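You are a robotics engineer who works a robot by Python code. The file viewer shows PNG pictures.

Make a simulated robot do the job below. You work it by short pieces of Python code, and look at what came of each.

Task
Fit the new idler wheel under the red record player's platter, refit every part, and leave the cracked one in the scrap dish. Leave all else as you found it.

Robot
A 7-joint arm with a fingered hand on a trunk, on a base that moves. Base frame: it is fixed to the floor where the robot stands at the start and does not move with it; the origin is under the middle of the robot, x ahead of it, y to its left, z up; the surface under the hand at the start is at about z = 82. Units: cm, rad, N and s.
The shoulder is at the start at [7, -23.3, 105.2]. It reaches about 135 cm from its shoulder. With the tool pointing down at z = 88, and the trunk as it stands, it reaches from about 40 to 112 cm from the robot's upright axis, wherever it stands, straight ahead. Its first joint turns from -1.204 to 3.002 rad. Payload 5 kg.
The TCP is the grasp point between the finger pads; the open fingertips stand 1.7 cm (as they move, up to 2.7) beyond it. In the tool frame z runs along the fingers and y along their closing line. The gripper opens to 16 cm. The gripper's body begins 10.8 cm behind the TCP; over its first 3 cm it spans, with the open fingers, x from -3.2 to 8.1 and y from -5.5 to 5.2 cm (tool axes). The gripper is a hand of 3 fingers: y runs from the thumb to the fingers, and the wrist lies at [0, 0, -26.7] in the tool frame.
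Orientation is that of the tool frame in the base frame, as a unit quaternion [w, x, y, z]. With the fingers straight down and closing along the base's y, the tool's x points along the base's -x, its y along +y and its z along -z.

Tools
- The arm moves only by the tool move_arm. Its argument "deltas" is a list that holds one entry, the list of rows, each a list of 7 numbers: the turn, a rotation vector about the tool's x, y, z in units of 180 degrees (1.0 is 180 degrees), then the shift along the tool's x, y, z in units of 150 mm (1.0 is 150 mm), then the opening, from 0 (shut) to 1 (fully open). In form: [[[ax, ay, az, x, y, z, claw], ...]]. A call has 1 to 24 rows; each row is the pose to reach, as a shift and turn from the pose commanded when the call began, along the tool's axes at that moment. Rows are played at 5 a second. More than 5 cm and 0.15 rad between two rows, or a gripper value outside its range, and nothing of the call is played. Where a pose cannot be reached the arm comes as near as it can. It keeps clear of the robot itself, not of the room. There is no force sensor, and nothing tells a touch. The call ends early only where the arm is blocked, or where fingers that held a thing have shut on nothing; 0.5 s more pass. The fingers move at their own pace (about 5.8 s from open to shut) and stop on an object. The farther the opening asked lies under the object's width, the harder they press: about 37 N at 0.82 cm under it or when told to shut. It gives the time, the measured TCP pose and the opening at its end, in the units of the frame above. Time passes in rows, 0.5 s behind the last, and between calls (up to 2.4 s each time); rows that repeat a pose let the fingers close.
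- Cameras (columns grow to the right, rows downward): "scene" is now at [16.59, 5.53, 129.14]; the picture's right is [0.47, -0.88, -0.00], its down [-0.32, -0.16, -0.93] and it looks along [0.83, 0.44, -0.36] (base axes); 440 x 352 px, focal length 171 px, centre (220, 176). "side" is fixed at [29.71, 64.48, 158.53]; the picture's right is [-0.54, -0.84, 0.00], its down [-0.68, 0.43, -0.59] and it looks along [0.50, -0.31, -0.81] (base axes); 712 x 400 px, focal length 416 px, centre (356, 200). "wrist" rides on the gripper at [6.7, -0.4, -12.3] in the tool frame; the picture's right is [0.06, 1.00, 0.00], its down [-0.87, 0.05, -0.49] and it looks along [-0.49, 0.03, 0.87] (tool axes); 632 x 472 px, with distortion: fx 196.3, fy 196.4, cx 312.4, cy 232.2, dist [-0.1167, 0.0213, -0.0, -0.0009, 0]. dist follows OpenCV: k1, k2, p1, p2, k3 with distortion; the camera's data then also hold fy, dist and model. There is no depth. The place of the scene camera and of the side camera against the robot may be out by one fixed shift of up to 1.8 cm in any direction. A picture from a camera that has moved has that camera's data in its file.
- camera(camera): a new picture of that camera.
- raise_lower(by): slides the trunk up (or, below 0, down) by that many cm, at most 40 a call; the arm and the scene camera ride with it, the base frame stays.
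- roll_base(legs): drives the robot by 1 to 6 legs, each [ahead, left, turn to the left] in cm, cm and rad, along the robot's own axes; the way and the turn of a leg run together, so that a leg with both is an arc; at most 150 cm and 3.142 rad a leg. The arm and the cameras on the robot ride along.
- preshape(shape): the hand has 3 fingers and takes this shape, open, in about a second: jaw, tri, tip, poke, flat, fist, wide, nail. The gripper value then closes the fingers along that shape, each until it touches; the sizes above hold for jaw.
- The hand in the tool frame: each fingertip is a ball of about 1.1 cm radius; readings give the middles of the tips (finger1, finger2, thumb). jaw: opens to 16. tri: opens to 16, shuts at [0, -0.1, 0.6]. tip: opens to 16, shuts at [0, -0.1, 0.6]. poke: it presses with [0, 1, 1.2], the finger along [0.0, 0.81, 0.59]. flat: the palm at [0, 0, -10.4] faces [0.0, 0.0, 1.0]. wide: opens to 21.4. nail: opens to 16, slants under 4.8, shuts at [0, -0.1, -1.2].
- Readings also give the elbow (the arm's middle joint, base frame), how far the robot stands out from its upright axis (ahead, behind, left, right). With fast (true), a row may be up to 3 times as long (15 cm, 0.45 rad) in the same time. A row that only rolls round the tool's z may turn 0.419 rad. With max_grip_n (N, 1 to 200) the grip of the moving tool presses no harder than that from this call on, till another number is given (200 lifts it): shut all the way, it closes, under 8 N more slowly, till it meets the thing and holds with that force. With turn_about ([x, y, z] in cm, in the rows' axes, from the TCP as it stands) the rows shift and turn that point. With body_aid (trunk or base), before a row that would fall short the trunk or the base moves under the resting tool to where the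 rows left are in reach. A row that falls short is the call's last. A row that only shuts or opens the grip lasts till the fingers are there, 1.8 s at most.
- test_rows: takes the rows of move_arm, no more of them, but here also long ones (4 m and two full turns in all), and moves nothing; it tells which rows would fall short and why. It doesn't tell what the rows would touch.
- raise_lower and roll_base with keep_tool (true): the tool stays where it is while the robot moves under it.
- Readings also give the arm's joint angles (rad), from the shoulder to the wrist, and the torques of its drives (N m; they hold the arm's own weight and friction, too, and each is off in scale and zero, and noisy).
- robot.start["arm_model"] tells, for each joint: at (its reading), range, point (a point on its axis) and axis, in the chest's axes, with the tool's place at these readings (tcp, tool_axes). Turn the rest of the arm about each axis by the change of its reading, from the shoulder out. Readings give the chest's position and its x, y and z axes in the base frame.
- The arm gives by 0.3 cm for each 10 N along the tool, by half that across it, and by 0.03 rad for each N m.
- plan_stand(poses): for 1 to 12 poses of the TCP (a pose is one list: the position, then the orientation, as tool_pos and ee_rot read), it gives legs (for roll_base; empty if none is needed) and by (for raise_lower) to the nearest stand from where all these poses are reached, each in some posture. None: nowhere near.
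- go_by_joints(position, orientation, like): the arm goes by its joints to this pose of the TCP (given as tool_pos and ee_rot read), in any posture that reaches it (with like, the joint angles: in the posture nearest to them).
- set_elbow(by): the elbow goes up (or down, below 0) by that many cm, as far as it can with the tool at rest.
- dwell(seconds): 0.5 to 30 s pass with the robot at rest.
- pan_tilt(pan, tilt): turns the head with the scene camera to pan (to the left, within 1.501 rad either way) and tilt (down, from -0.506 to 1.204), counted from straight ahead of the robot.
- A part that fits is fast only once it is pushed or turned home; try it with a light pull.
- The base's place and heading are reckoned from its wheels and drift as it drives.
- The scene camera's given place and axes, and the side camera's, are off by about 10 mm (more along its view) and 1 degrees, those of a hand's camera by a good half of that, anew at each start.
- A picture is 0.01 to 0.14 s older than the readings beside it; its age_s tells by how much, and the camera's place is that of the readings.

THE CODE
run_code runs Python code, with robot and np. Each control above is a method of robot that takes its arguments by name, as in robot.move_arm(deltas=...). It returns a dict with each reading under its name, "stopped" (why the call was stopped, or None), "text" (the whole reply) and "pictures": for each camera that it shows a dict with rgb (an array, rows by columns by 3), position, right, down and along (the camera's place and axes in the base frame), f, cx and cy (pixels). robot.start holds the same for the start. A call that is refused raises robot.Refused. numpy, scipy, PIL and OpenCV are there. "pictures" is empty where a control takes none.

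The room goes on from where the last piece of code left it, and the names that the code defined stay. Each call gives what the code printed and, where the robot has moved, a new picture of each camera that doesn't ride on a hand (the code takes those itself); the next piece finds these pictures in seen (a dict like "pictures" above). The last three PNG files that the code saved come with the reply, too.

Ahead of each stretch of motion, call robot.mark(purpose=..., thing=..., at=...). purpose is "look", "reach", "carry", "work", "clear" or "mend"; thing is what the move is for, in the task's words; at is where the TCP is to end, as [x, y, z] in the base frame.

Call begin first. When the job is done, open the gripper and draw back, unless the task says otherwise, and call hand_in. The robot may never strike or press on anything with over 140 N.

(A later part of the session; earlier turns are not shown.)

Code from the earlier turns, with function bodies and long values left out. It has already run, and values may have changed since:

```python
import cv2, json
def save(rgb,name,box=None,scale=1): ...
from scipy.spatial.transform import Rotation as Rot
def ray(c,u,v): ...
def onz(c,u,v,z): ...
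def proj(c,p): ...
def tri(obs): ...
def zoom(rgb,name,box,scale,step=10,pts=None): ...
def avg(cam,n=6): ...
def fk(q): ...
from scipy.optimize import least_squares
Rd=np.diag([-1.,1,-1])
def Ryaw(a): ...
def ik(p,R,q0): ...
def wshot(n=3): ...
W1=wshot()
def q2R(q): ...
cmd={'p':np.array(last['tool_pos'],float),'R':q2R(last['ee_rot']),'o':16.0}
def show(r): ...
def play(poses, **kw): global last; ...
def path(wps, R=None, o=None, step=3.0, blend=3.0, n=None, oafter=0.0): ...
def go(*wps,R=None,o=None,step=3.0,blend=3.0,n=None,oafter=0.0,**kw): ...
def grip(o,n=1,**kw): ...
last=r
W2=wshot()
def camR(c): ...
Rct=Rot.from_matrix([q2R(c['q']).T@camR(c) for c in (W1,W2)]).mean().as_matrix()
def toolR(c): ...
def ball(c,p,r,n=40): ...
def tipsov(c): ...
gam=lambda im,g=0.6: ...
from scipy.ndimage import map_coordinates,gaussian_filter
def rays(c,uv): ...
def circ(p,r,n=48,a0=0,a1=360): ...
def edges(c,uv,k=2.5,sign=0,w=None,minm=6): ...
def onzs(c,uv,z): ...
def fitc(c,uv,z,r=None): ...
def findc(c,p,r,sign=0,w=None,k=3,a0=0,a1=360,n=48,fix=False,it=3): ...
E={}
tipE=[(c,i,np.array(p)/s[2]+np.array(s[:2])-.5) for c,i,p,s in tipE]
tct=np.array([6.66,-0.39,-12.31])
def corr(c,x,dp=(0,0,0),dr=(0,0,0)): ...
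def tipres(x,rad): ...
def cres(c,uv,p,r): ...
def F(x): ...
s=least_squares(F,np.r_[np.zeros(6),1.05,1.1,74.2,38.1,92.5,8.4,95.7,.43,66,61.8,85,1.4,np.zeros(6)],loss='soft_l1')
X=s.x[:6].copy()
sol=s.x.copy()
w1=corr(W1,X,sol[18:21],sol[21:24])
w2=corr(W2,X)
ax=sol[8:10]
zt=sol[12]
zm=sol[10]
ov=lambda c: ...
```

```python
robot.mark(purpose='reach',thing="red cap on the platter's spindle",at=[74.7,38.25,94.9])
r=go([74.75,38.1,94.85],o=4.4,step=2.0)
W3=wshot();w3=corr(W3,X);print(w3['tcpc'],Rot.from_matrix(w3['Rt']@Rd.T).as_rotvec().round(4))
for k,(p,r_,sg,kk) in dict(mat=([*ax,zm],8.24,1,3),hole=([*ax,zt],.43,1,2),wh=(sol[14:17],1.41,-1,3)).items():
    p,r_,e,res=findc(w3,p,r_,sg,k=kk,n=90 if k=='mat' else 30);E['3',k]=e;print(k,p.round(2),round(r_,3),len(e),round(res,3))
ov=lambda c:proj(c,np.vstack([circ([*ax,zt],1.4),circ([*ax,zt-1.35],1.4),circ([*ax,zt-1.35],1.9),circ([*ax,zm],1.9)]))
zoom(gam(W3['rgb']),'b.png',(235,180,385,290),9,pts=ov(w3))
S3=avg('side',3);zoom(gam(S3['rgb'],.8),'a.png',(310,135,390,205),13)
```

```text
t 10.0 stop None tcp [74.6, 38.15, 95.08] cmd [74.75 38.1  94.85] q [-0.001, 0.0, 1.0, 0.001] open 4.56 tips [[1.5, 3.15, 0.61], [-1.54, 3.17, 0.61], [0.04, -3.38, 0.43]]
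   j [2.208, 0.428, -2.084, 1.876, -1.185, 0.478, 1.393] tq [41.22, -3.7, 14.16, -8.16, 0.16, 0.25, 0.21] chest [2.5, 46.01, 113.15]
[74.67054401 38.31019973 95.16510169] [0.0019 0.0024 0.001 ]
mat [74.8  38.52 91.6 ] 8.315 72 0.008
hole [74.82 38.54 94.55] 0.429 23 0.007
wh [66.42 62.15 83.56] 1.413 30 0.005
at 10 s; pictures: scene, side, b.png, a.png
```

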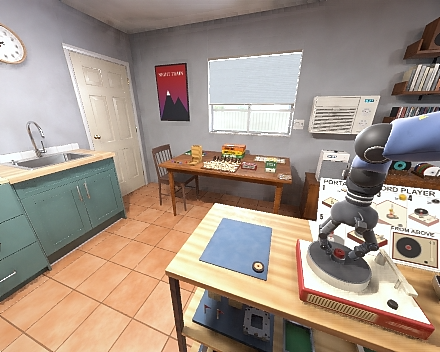

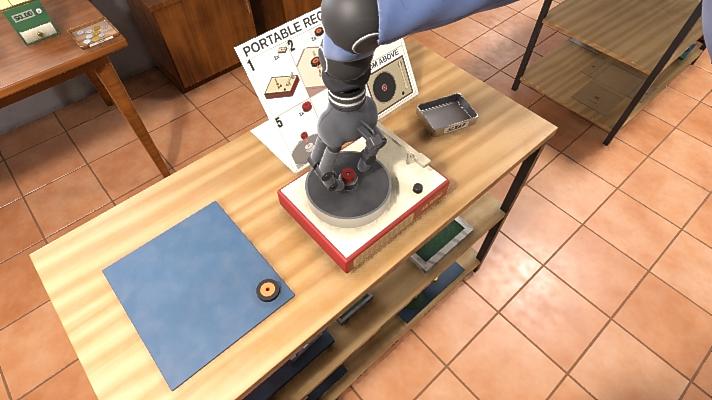

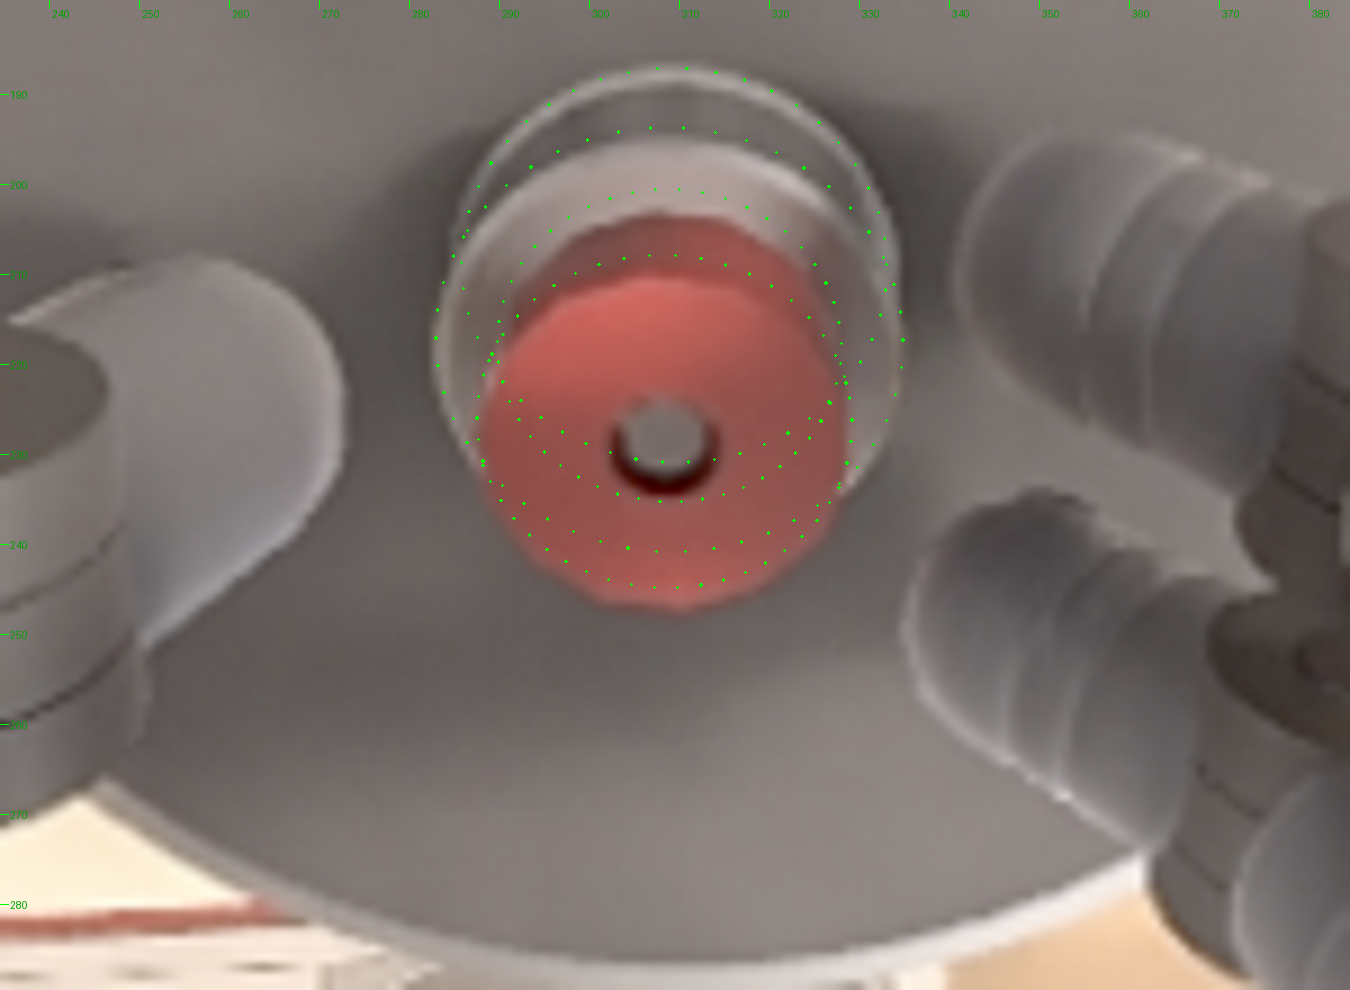

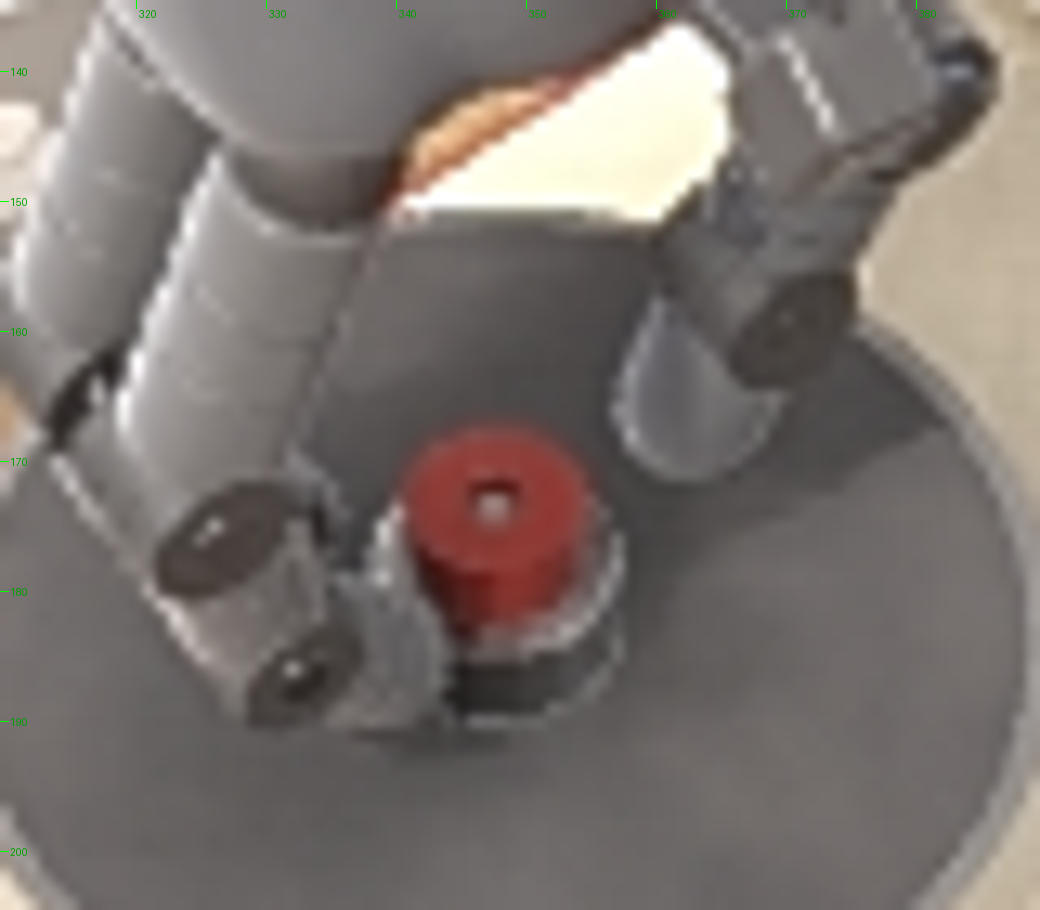

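```python
p=np.array([74.8,38.1,94.68])
r=play([(p,Rd,3.6),(p,Rd,0),(p,Rd,0)],max_grip_n=20)
W4=wshot();w4=corr(W4,X);print(w4['tcpc'],Rot.from_matrix(w4['Rt']@Rd.T).as_rotvec().round(4))
zm=91.7;zt=94.68;ax=np.array([74.75,38.52])
for k,(p,r_,sg,kk) in dict(mat=([*ax,zm],8.24,1,3),hole=([*ax,zt],.43,1,2),wh=(sol[14:17],1.41,-1,3)).items():
    p,r_,e,res=findc(w4,p,r_,sg,k=kk,n=90 if k=='mat' else 30);E['4',k]=e;print(k,p.round(2),round(r_,3),len(e),round(res,3))
zoom(gam(W4['rgb']),'b.png',(235,180,385,290),9,pts=ov(w4))
S4=avg('side',3);zoom(gam(S4['rgb'],.8),'a.png',(310,135,390,205),13)
```

```text
t 12.0 stop None tcp [74.58, 38.27, 94.73] cmd [74.8  38.1  94.68] q [0.001, 0.003, 1.0, 0.002] open 1.77 tips [[1.6, 1.95, 0.64], [-1.54, 1.93, 0.68], [0.02, -2.03, 0.36]]
   j [2.204, 0.431, -2.084, 1.88, -1.183, 0.469, 1.396] tq [41.2, -2.37, 14.75, -8.24, -0.15, -0.13, 0.04] chest [2.51, 46.02, 113.14]
[74.63518527 38.28921377 94.93953346] [ 0.0039 -0.0012 -0.0014]
mat [74.66 38.49 91.7 ] 8.302 69 0.011
hole [74.67 38.54 94.68] 0.426 24 0.007
wh [66.3  62.29 83.56] 1.42 30 0.009
at 12 s; pictures: scene, side, b.png, a.png
```

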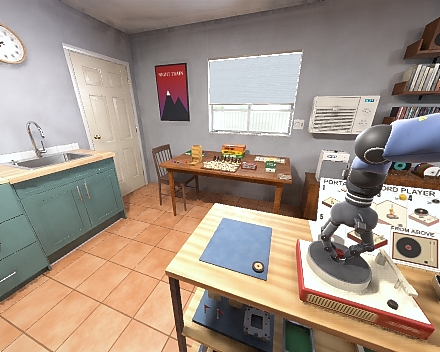

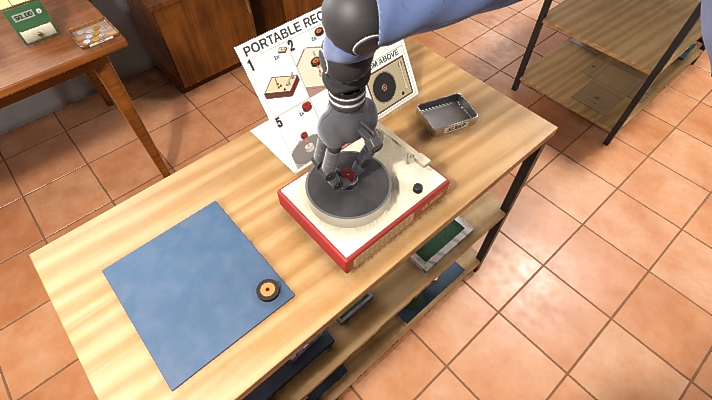

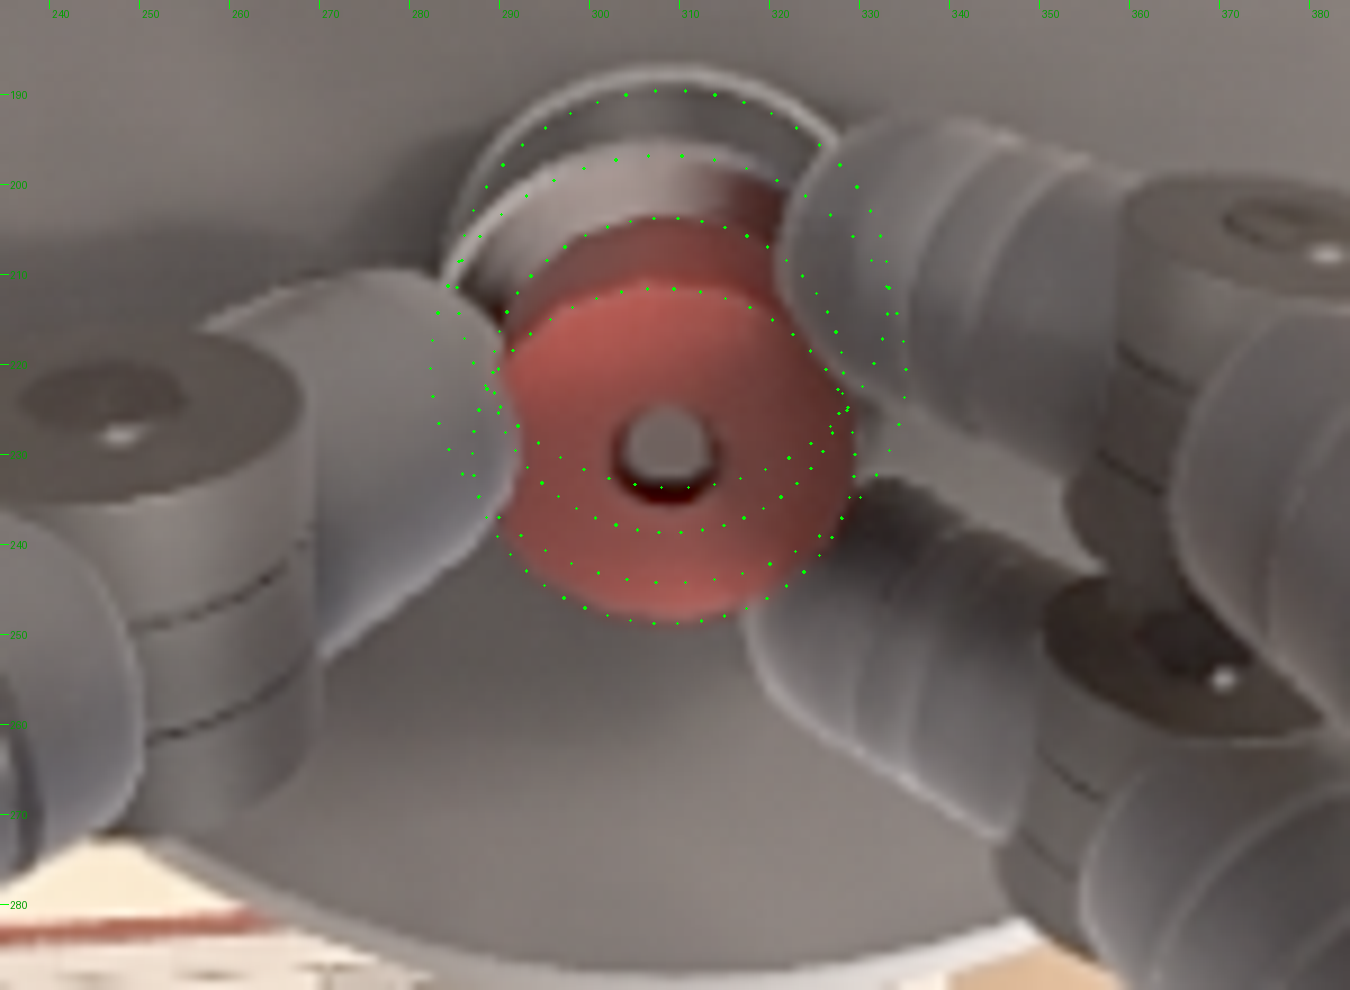

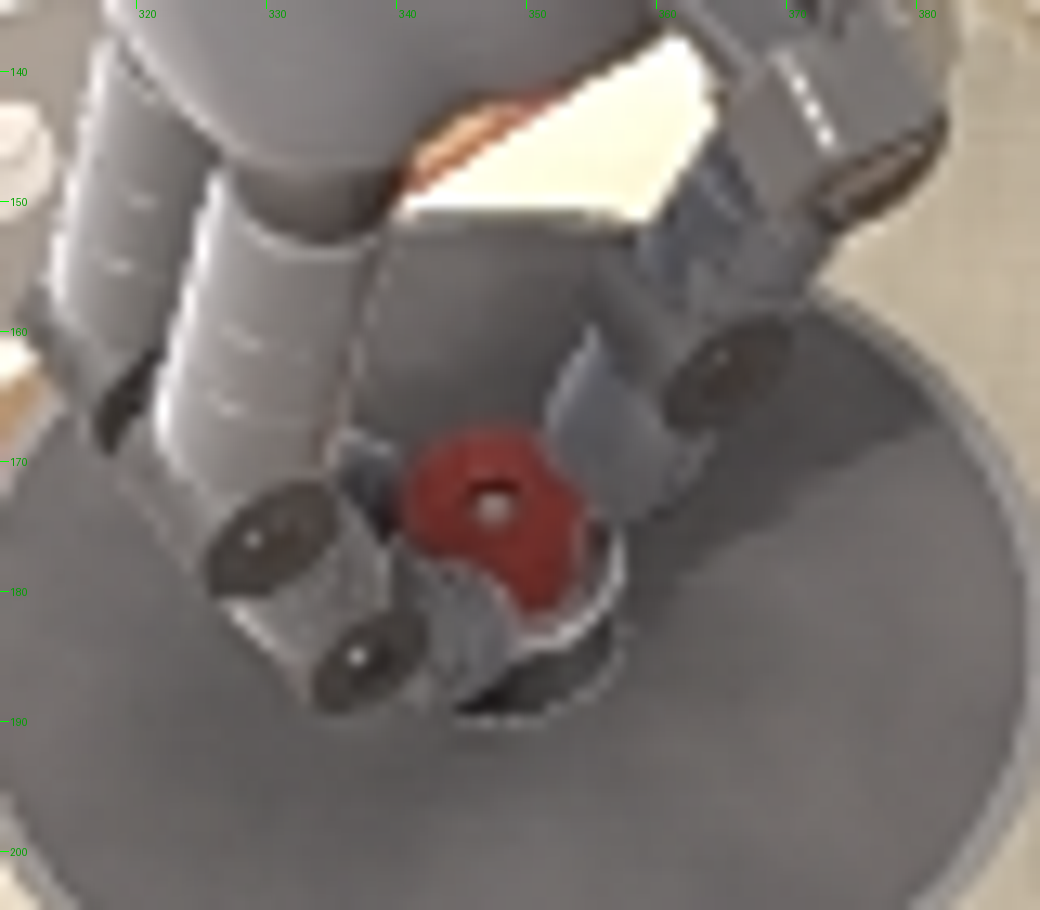

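```python
red_grasp=cmd['p'].copy()
robot.mark(purpose='work',thing="red cap, pulled off the spindle",at=[74.7,38.25,98])
r=go(red_grasp+[0,0,3.0],n=8)
def look(c=None):
    W=wshot();w=corr(W,X);print('camtcp',w['tcpc'].round(2),Rot.from_matrix(w['Rt']@cmd['R'].T).as_rotvec().round(4));w['raw']=W;w['cmd']=cmd['p'].copy();return w
w5=look()
for k,(p,r_,sg,kk) in dict(mat=([*ax,zm],8.24,1,3),wh=(sol[14:17],1.41,-1,3)).items():
    p,r_,e,res=findc(w5,p,r_,sg,k=kk,n=90 if k=='mat' else 30);E['5',k]=e;print(k,p.round(2),round(r_,3),len(e),round(res,3))
zoom(gam(w5['rgb']),'b.png',(235,170,385,280),9)
S5=avg('side',3);zoom(gam(S5['rgb'],.8),'a.png',(310,135,390,205),13)
```

```text
t 13.6 stop stopped in row 7: the held thing left the tool; the commanded pose is now the measured one tcp [74.55, 38.16, 97.46] cmd [74.8  38.1  97.68] q [0.002, 0.0, 1.0, -0.002] open 0.16 tips [[1.49, 1.1, 0.57], [-1.48, 1.14, 0.57], [0.0, -1.16, 0.37]]
   j [2.232, 0.426, -2.068, 1.866, -1.213, 0.506, 1.379] tq [40.34, -1.94, 13.91, -9.54, 0.09, 0.11, 0.16] chest [2.49, 46.03, 113.15]
time: 13.6
tool_pos: [74.55, 38.16, 97.46]
ee_rot: [0.002, 0.0, 1.0, -0.002]
opening: 0.16
shape: tri
fingertips: [[1.49, 1.1, 0.57], [-1.48, 1.14, 0.57], [0.0, -1.16, 0.37]]
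joint angles: [2.232, 0.426, -2.068, 1.866, -1.213, 0.506, 1.379]
joint torques: [40.34, -1.94, 13.91, -9.54, 0.09, 0.11, 0.16]
elbow: [51.58, 2.62, 144.08]
joints allow a turn about the tool's z of: [1.571, -4.538]
trunk travel left (down, up): [-52.2, 41.8]
robot x, y, heading: [1.7, 46.19, 0.0]
stands out: [78.3, 28.0, 28.0, 53.0]
chest position: [2.49, 46.03, 113.15]
chest axes: [[1.0, -0.0006, -0.0044], [0.0006, 1.0, 0.0029], [0.0044, -0.0029, 1.0]]
head pan, tilt: [0.487, 0.36]
stopped in row 7: the held thing left the tool; the commanded pose is now the measured one
camtcp [74.66 38.21 97.55] [-0.0031 -0.0013  0.0008]
mat [74.59 38.44 91.7 ] 8.286 66 0.008
wh [66.24 62.06 83.56] 1.42 30 0.009
at 14 s; pictures: scene, side, b.png, a.png
```

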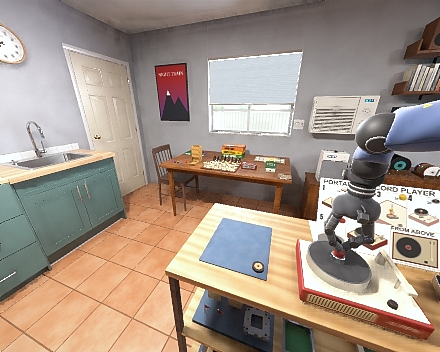

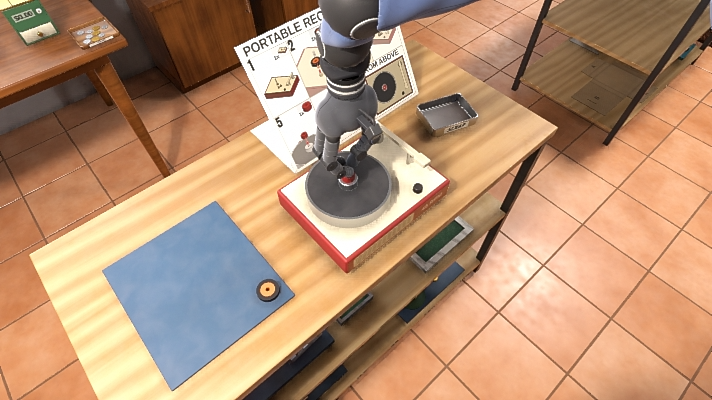

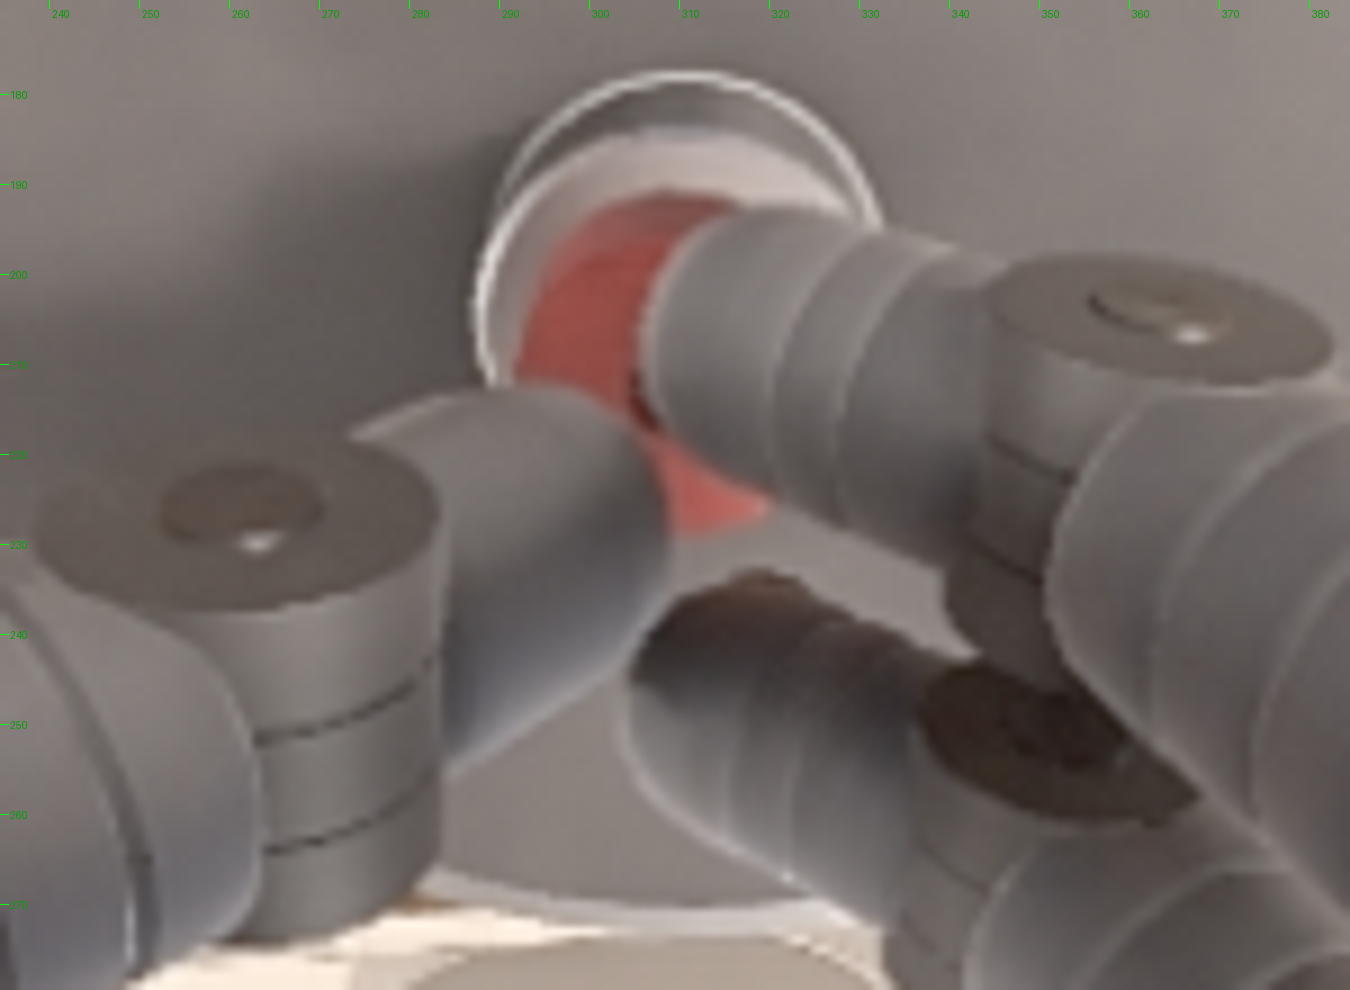

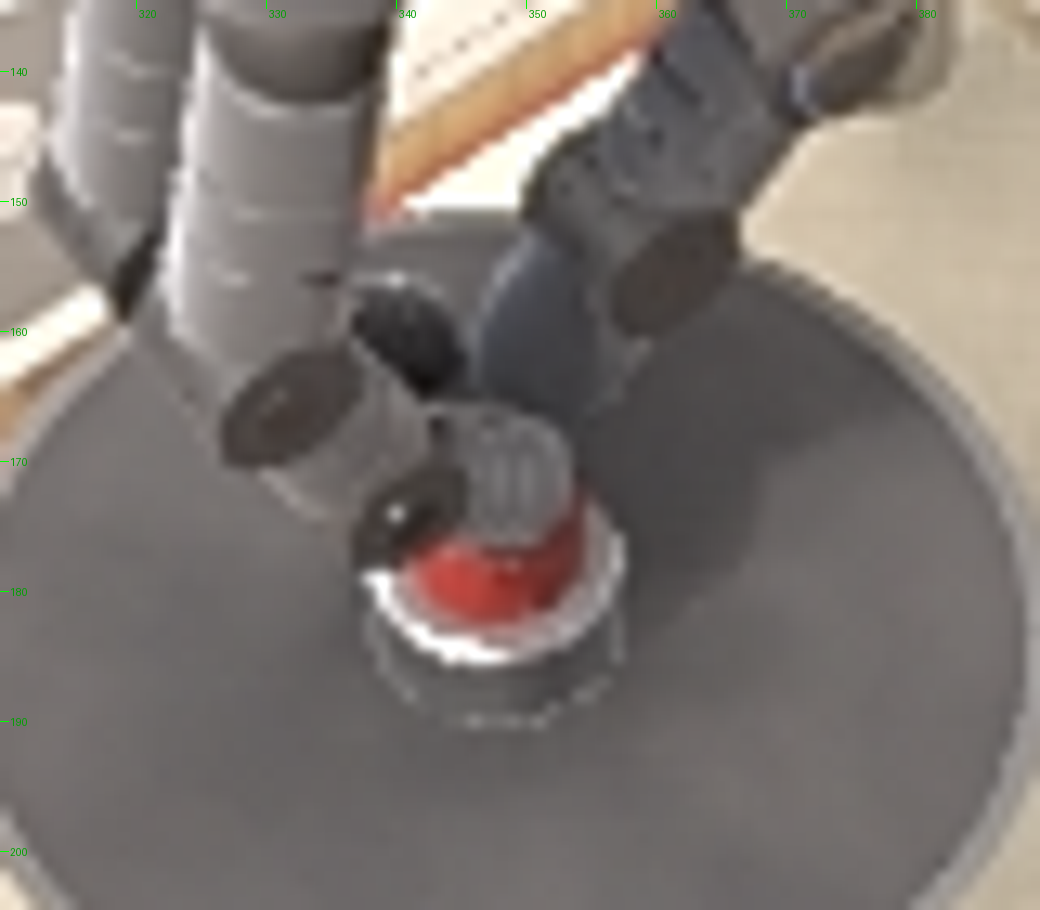

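```python
def resync(w=None):
    cmd['p']=np.array(last['tool_pos'],float) if w is None else (np.array(last['tool_pos'])+w['tcpc'])/2
    cmd['R']=q2R(last['ee_rot']) if w is None else w['Rt']
resync(w5)
Rt5=Rot.from_rotvec([0.05,0,0]).as_matrix()@Rd
robot.mark(purpose='mend',thing="red cap, gripped anew lower down",at=[74.65,38.25,94.6])
p0=cmd['p'].copy()
r=play([(p0,cmd['R'],3.0)]+path([[74.65,38.23,94.62]],R=Rt5,o=3.0,n=6))
def refs(w,tag=None,hole=True):
    D=dict(mat=([*ax,zm],8.29,1,3),hole=([*ax,zt],.43,1,2),wh=(sol[14:17],1.41,-1,3))
    if not hole: D.pop('hole')
    for k,(p,r_,sg,kk) in D.items():
        try:
            p,r_,e,res=findc(w,p,r_,sg,k=kk,n=90 if k=='mat' else 30);E[tag,k]=e;print(k,p.round(2),round(r_,3),len(e),round(res,3))
        except Exception as ex: print(k,'fail')
w6=look();refs(w6,'6')
zoom(gam(w6['rgb']),'b.png',(235,170,385,280),9)
S6=avg('side',3);zoom(gam(S6['rgb'],.8),'a.png',(310,135,390,205),13)
```

```text
t 15.7 stop None tcp [74.72, 38.33, 94.69] cmd [74.65 38.23 94.62] q [0.0, 0.001, 1.0, 0.022] open 3.02 tips [[1.4, 2.53, 0.58], [-1.51, 2.47, 0.53], [0.01, -2.77, 0.51]]
   j [2.185, 0.461, -2.061, 1.885, -1.171, 0.461, 1.391] tq [42.01, -3.36, 15.06, -8.62, 0.5, 0.09, 0.28] chest [2.51, 46.0, 113.15]
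camtcp [74.94 38.32 94.63] [-0.0065 -0.0016 -0.0014]
mat [74.77 38.5  91.7 ] 8.173 69 0.008
hole [74.76 38.5  94.68] 0.42 28 0.01
wh [66.57 61.94 83.56] 1.406 30 0.012
at 16 s; pictures: scene, side, b.png, a.png
```

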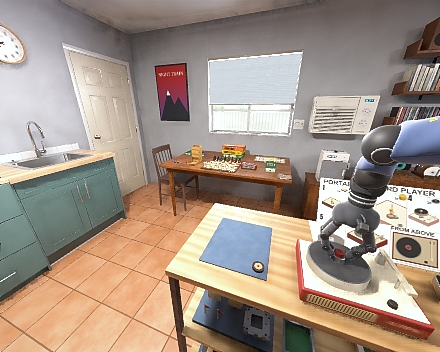

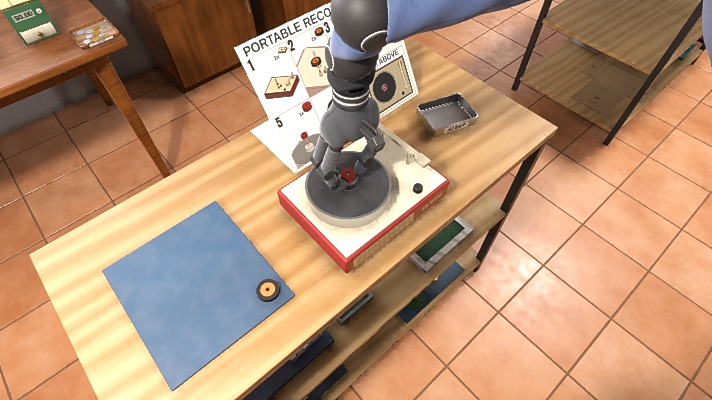

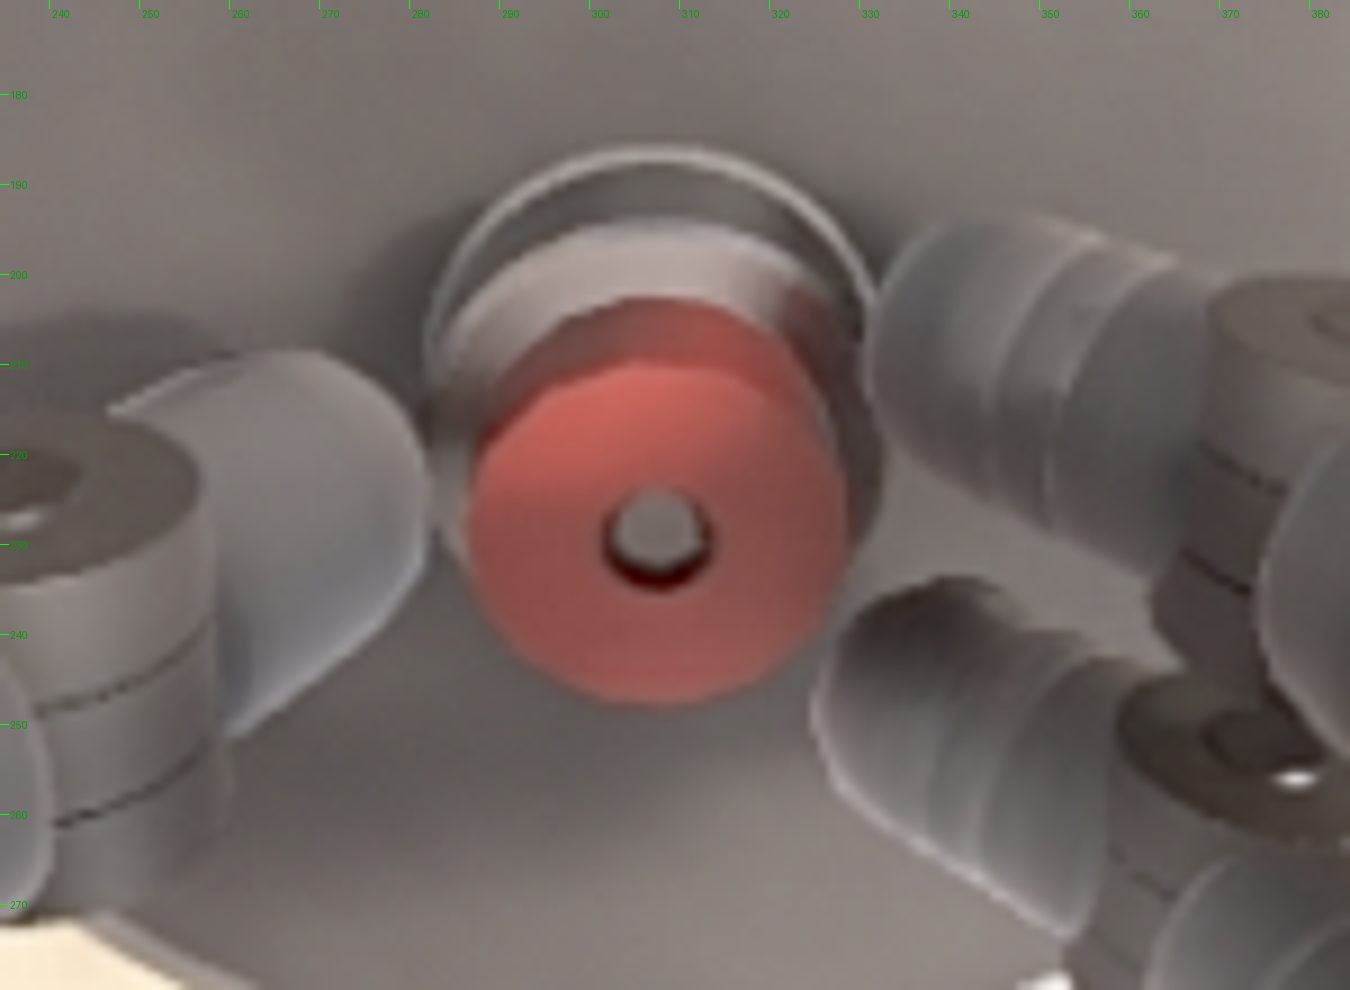

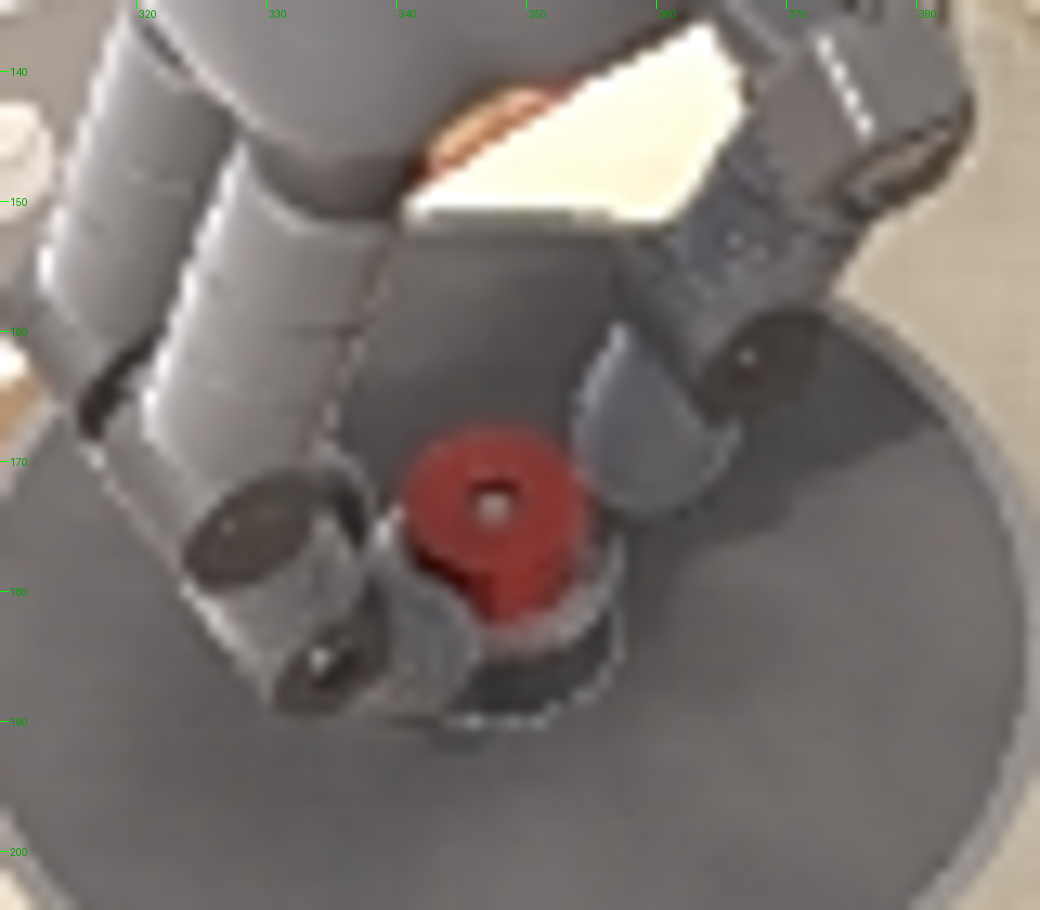

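```python
def rectc(d):
    cx,cy,th,a,b,z=d;u=np.array([np.cos(th),np.sin(th),0]);v=np.array([-np.sin(th),np.cos(th),0]);c=np.array([cx,cy,z])
    return [c-a*u-b*v,c-a*u+b*v,c+a*u+b*v,c+a*u-b*v]
def samp(im,Q): return np.stack([map_coordinates(im[...,k],[Q[...,1],Q[...,0]],order=1,mode='nearest') for k in range(3)],-1)
def rect_edges(c,d,kind='deck',k=4):
    C=rectc(d);out=[];cen=np.mean(C,0);im=c['rgb'].astype(float)
    g=im[...,1] if kind=='deck' else -im[...,0]
    for i in range(4):
        a,b=C[i],C[(i+1)%4];Pp=a+np.linspace(.04,.96,40)[:,None]*(b-a);nrm=(a+b)/2-cen;nrm/=np.linalg.norm(nrm)
        dd=Pp-c['position'];ok=(dd@c['along'])/np.linalg.norm(dd,axis=1)>.45
        uv=proj(c,Pp);T=np.gradient(uv,axis=0);N=np.c_[T[:,1],-T[:,0]];N/=np.linalg.norm(N,axis=1)[:,None]
        N*=np.sign(np.sum(N*(proj(c,Pp+.1*nrm)-uv),1))[:,None]
        s=np.arange(-k,k+.01,.1);Q=uv[:,None]+s[None,:,None]*N[:,None]
        f=lambda Q:map_coordinates(g,[Q[...,1],Q[...,0]],order=3,mode='nearest')
        G=f(Q-.5*N[:,None])-f(Q+.5*N[:,None]);pts=[]
        for j in range(len(uv)):
            m=G[j].argmax();q=Q[j,m]
            if not ok[j] or m in(0,len(s)-1) or not(5<q[0]<im.shape[1]-5 and 5<q[1]<im.shape[0]-5):continue
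            ci,co=samp(im,np.array([q-2.5*N[j],q+(1.5 if kind=='deck' else 3)*N[j]]))
            if kind=='deck' and ci[1]>150 and ci[0]-ci[2]>3 and co[0]>1.3*co[1] and G[j,m]>25: pts.append(q)
            if kind=='mat' and ci[2]>ci[0]+8 and co[0]>co[2]+40 and G[j,m]>15: pts.append(q)
        out.append(np.array(pts).reshape(-1,2))
    return out
def rres(c,ed,d):
    C=rectc(d);o=[np.zeros(0)]
    for i in range(4):
        if len(ed[i])==0: continue
        a,b=C[i],C[(i+1)%4];t=(b-a)/np.linalg.norm(b-a);Pp=onzs(c,ed[i],d[5])-a
        o.append(Pp[:,0]*t[1]-Pp[:,1]*t[0])
    return np.concatenate(o)
cs=[onz(w2,146.5,107.5,87.95),onz(w2,398,73.5,87.95),onz(w1,325.5,177.5,87.95)]
u=cs[2]-cs[1];deck=np.r_[(cs[0]+cs[2])[:2]/2,np.arctan2(u[1],u[0]),np.linalg.norm(u)/2,np.linalg.norm(cs[1]-cs[0])/2,87.95];print(deck)
V={'1':W1,'2':W2,'3':W3,'4':W4,'5':w5['raw'],'6':w6['raw']}
for k,c in V.items(): E[k,'deck']=rect_edges(corr(c,X),deck);print(k,[len(e) for e in E[k,'deck']])
def F2(x):
    out=[tipres(x,x[6:8])/.04,x[:3]/.8,x[3:6]/.01]
    for i,(nm,c0) in enumerate(V.items()):
        v=x[24+6*i:30+6*i];c=corr(c0,x,v[:3],v[3:])
        out+=[v[:3]/.08,v[3:]/.002,(c['tcpc']-c0['tcp'])/.08]
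        rb=lambda r:np.sign(r)*np.sqrt(np.log1p(r*r))
        out+=[rb(cres(c,E[nm,'mat'],np.r_[x[8:10],x[10]],x[11])/.03),rb(cres(c,E[nm,'wh'],x[14:17],x[17])/.04),rb(rres(c,E[nm,'deck'],x[18:24])/.04)]
        if (nm,'hole') in E: out.append(rb(cres(c,E[nm,'hole'],np.r_[x[8:10],x[12]],x[13])/.06))
    return np.concatenate(out)
s=least_squares(F2,np.r_[sol[:18],deck,np.zeros(36)],x_scale='jac')
sol=s.x.copy();X=sol[:6];deck=sol[18:24];ax=sol[8:10];zm=sol[10];zt=sol[12];Rm=sol[11]
print(sol[:24].round(3));print(sol[24:].reshape(-1,6).round(4))
WV={}
for i,(nm,c0) in enumerate(V.items()):
    v=sol[24+6*i:30+6*i];c=corr(c0,X,v[:3],v[3:]);WV[nm]=c;print(nm,c['tcpc'].round(2),c0['tcp'],np.median(np.abs(rres(c,E[nm,'deck'],deck))).round(3))
ov=lambda c:proj(c,np.vstack([circ([*ax,zt],1.4),circ([*ax,zt-1.3],1.4),circ([*ax,zt-1.4],1.9),circ([*ax,zm],1.9)]))
zoom(gam(w6['rgb']),'b.png',(265,175,355,260),12,pts=ov(WV['6']))
zoom(W1['rgb'],'a.png',(195,75,275,145),14,pts=ov(WV['1']))
zoom(w6['rgb'],'c.png',(0,0,632,472),2,50,np.vstack(E['6','deck']))
```

```text
[74.77864579 34.59531121  0.15819393 10.61178372 14.08274773 87.95      ]
1 [34, 40, 40, 2]
2 [40, 29, 9, 5]
3 [40, 21, 10, 20]
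4 [40, 19, 5, 17]
5 [40, 27, 0, 3]
6 [40, 20, 8, 18]
[-0.485  0.621  1.28   0.011  0.001 -0.004  0.988  1.168 74.654 38.478 91.66   8.25  94.62   0.427 66.37  61.868 83.771  1.402 74.797 34.475  0.159 10.651
 14.155 88.052]
[[-0.0773  0.0346 -0.0807 -0.002   0.0001  0.0006]
 [-0.0419 -0.0689  0.0911  0.0005 -0.0006 -0.0002]
 [-0.0992 -0.0596 -0.0517  0.0006  0.0001 -0.0009]
 [ 0.0236 -0.0297 -0.128  -0.0016 -0.0007 -0.    ]
 [ 0.0769  0.0198 -0.1001  0.0013 -0.0002 -0.0007]
 [-0.1784 -0.0395  0.1009  0.0015  0.0011  0.0006]]
1 [ 82.11  47.75 106.95] [ 82.13  47.76 106.98] 0.012
2 [ 74.2   38.26 101.16] [ 74.16  38.21 101.1 ] 0.01
3 [74.57 38.25 95.11] [74.6  38.15 95.08] 0.009
4 [74.66 38.26 94.81] [74.58 38.27 94.73] 0.007
5 [74.73 38.23 97.45] [74.55 38.16 97.46] 0.01
6 [74.76 38.28 94.73] [74.72 38.33 94.69] 0.008
at 16 s; pictures: b.png, a.png, c.png
```

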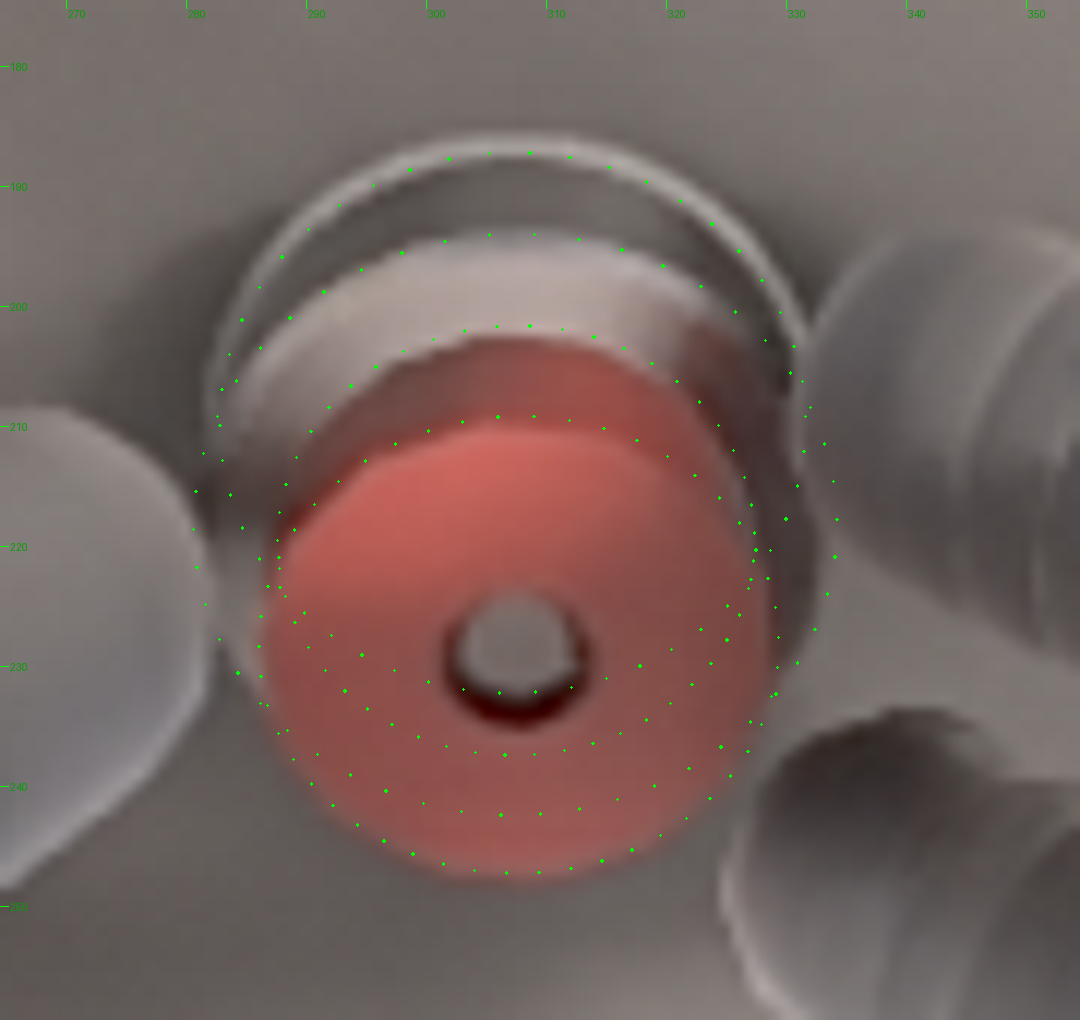

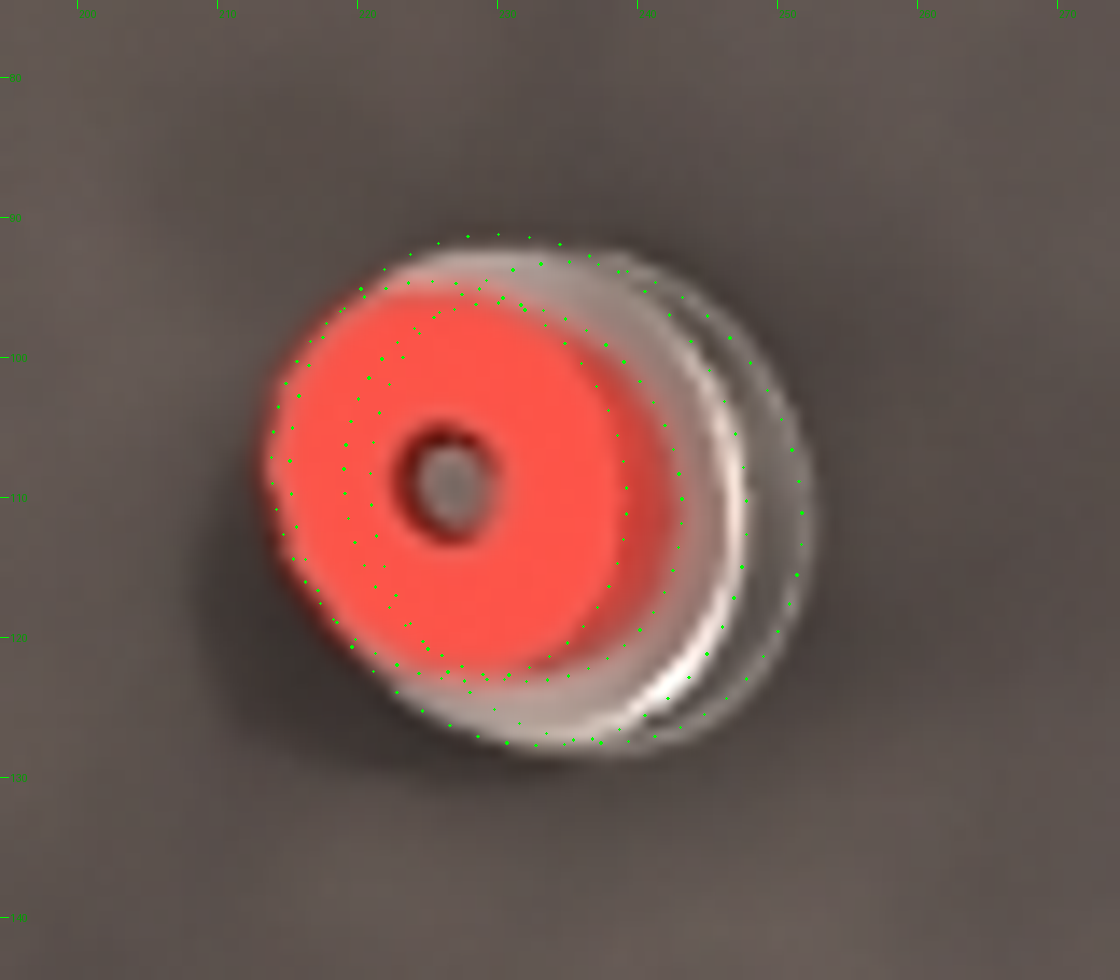

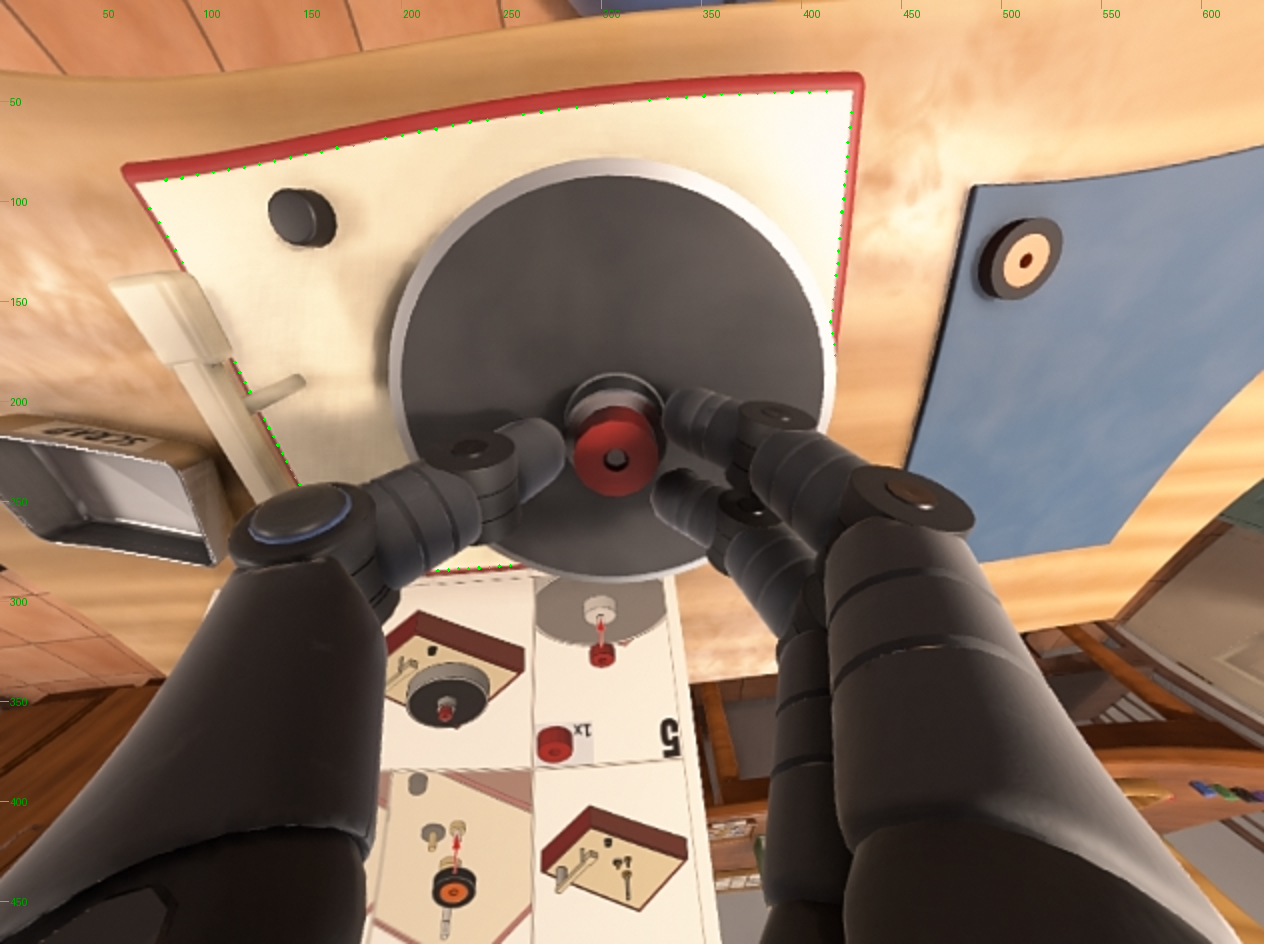

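```python
def loc(W,platter=False,wheel=True,verbose=True):
    v=np.zeros(6)
    for it in range(2):
        c=corr(W,X,v[:3],v[3:]);ed=rect_edges(c,deck,k=4 if it==0 else 2.5);cs=[]
        for use,(p,r_,sg,n) in ((platter,([*ax,zm],Rm,1,90)),(wheel,(sol[14:17],sol[17],-1,30))):
            if use:
                try:
                    pp,rr,e,res=findc(c,p,r_,sg,n=n)
                    if res<.025 and abs(rr/r_-1)<.05 and len(e)>n/2: cs.append((e,np.array(p),r_))
                except Exception: pass
        def f(v):
            c=corr(W,X,v[:3],v[3:]);rb=lambda r:np.sign(r)*np.sqrt(np.log1p(r*r))
            return np.concatenate([v[:3]/.1,v[3:]/.002,(c['tcpc']-W['tcp'])/.1,rb(rres(c,ed,deck)/.04)]+[rb(cres(c,*a)/.04) for a in cs])
        v=least_squares(f,v,x_scale='jac').x
    c=corr(W,X,v[:3],v[3:]);c['ed']=ed;c['raw']=W
    if verbose: print('loc',c['tcpc'].round(2),'rot',Rot.from_matrix(c['Rt']@Rd.T).as_rotvec().round(4),'v',v.round(3),[len(e) for e in ed],len(cs),'res',np.median(np.abs(rres(c,ed,deck))).round(3))
    return c
def look(**k):
    c=loc(wshot(),**k);c['cmd']=cmd['p'].copy();print('   loc-cmd',(c['tcpc']-cmd['p']).round(2));return c
p=cmd['p']+[-0.1,-0.03,-0.2]
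r=play([(p,Rt5,2.6),(p,Rt5,0),(p,Rt5,0),(p,Rt5,0)],max_grip_n=40)
w7=look(platter=True)
zoom(gam(w7['rgb']),'b.png',(235,170,385,280),9,pts=ov(w7))
S7=avg('side',3);zoom(gam(S7['rgb'],.8),'a.png',(310,135,390,205),13)
```

```text
t 16.7 stop None tcp [74.74, 38.29, 94.49] cmd [74.55 38.2  94.42] q [0.001, 0.001, 1.0, 0.022] open 2.4 tips [[1.46, 2.01, 0.64], [-1.53, 2.01, 0.59], [-0.06, -2.16, 0.41]]
   j [2.183, 0.464, -2.061, 1.888, -1.171, 0.457, 1.391] tq [38.16, -3.84, 12.48, -7.75, 0.4, 0.22, 0.07] chest [2.48, 46.01, 113.15]
loc [74.66 38.19 94.53] rot [ 0.0459 -0.0011 -0.0009] v [ 0.011 -0.022 -0.041 -0.     0.    -0.001] [40, 17, 7, 16] 2 res 0.007
   loc-cmd [ 0.11 -0.01  0.11]
at 17 s; pictures: scene, side, b.png, a.png
```

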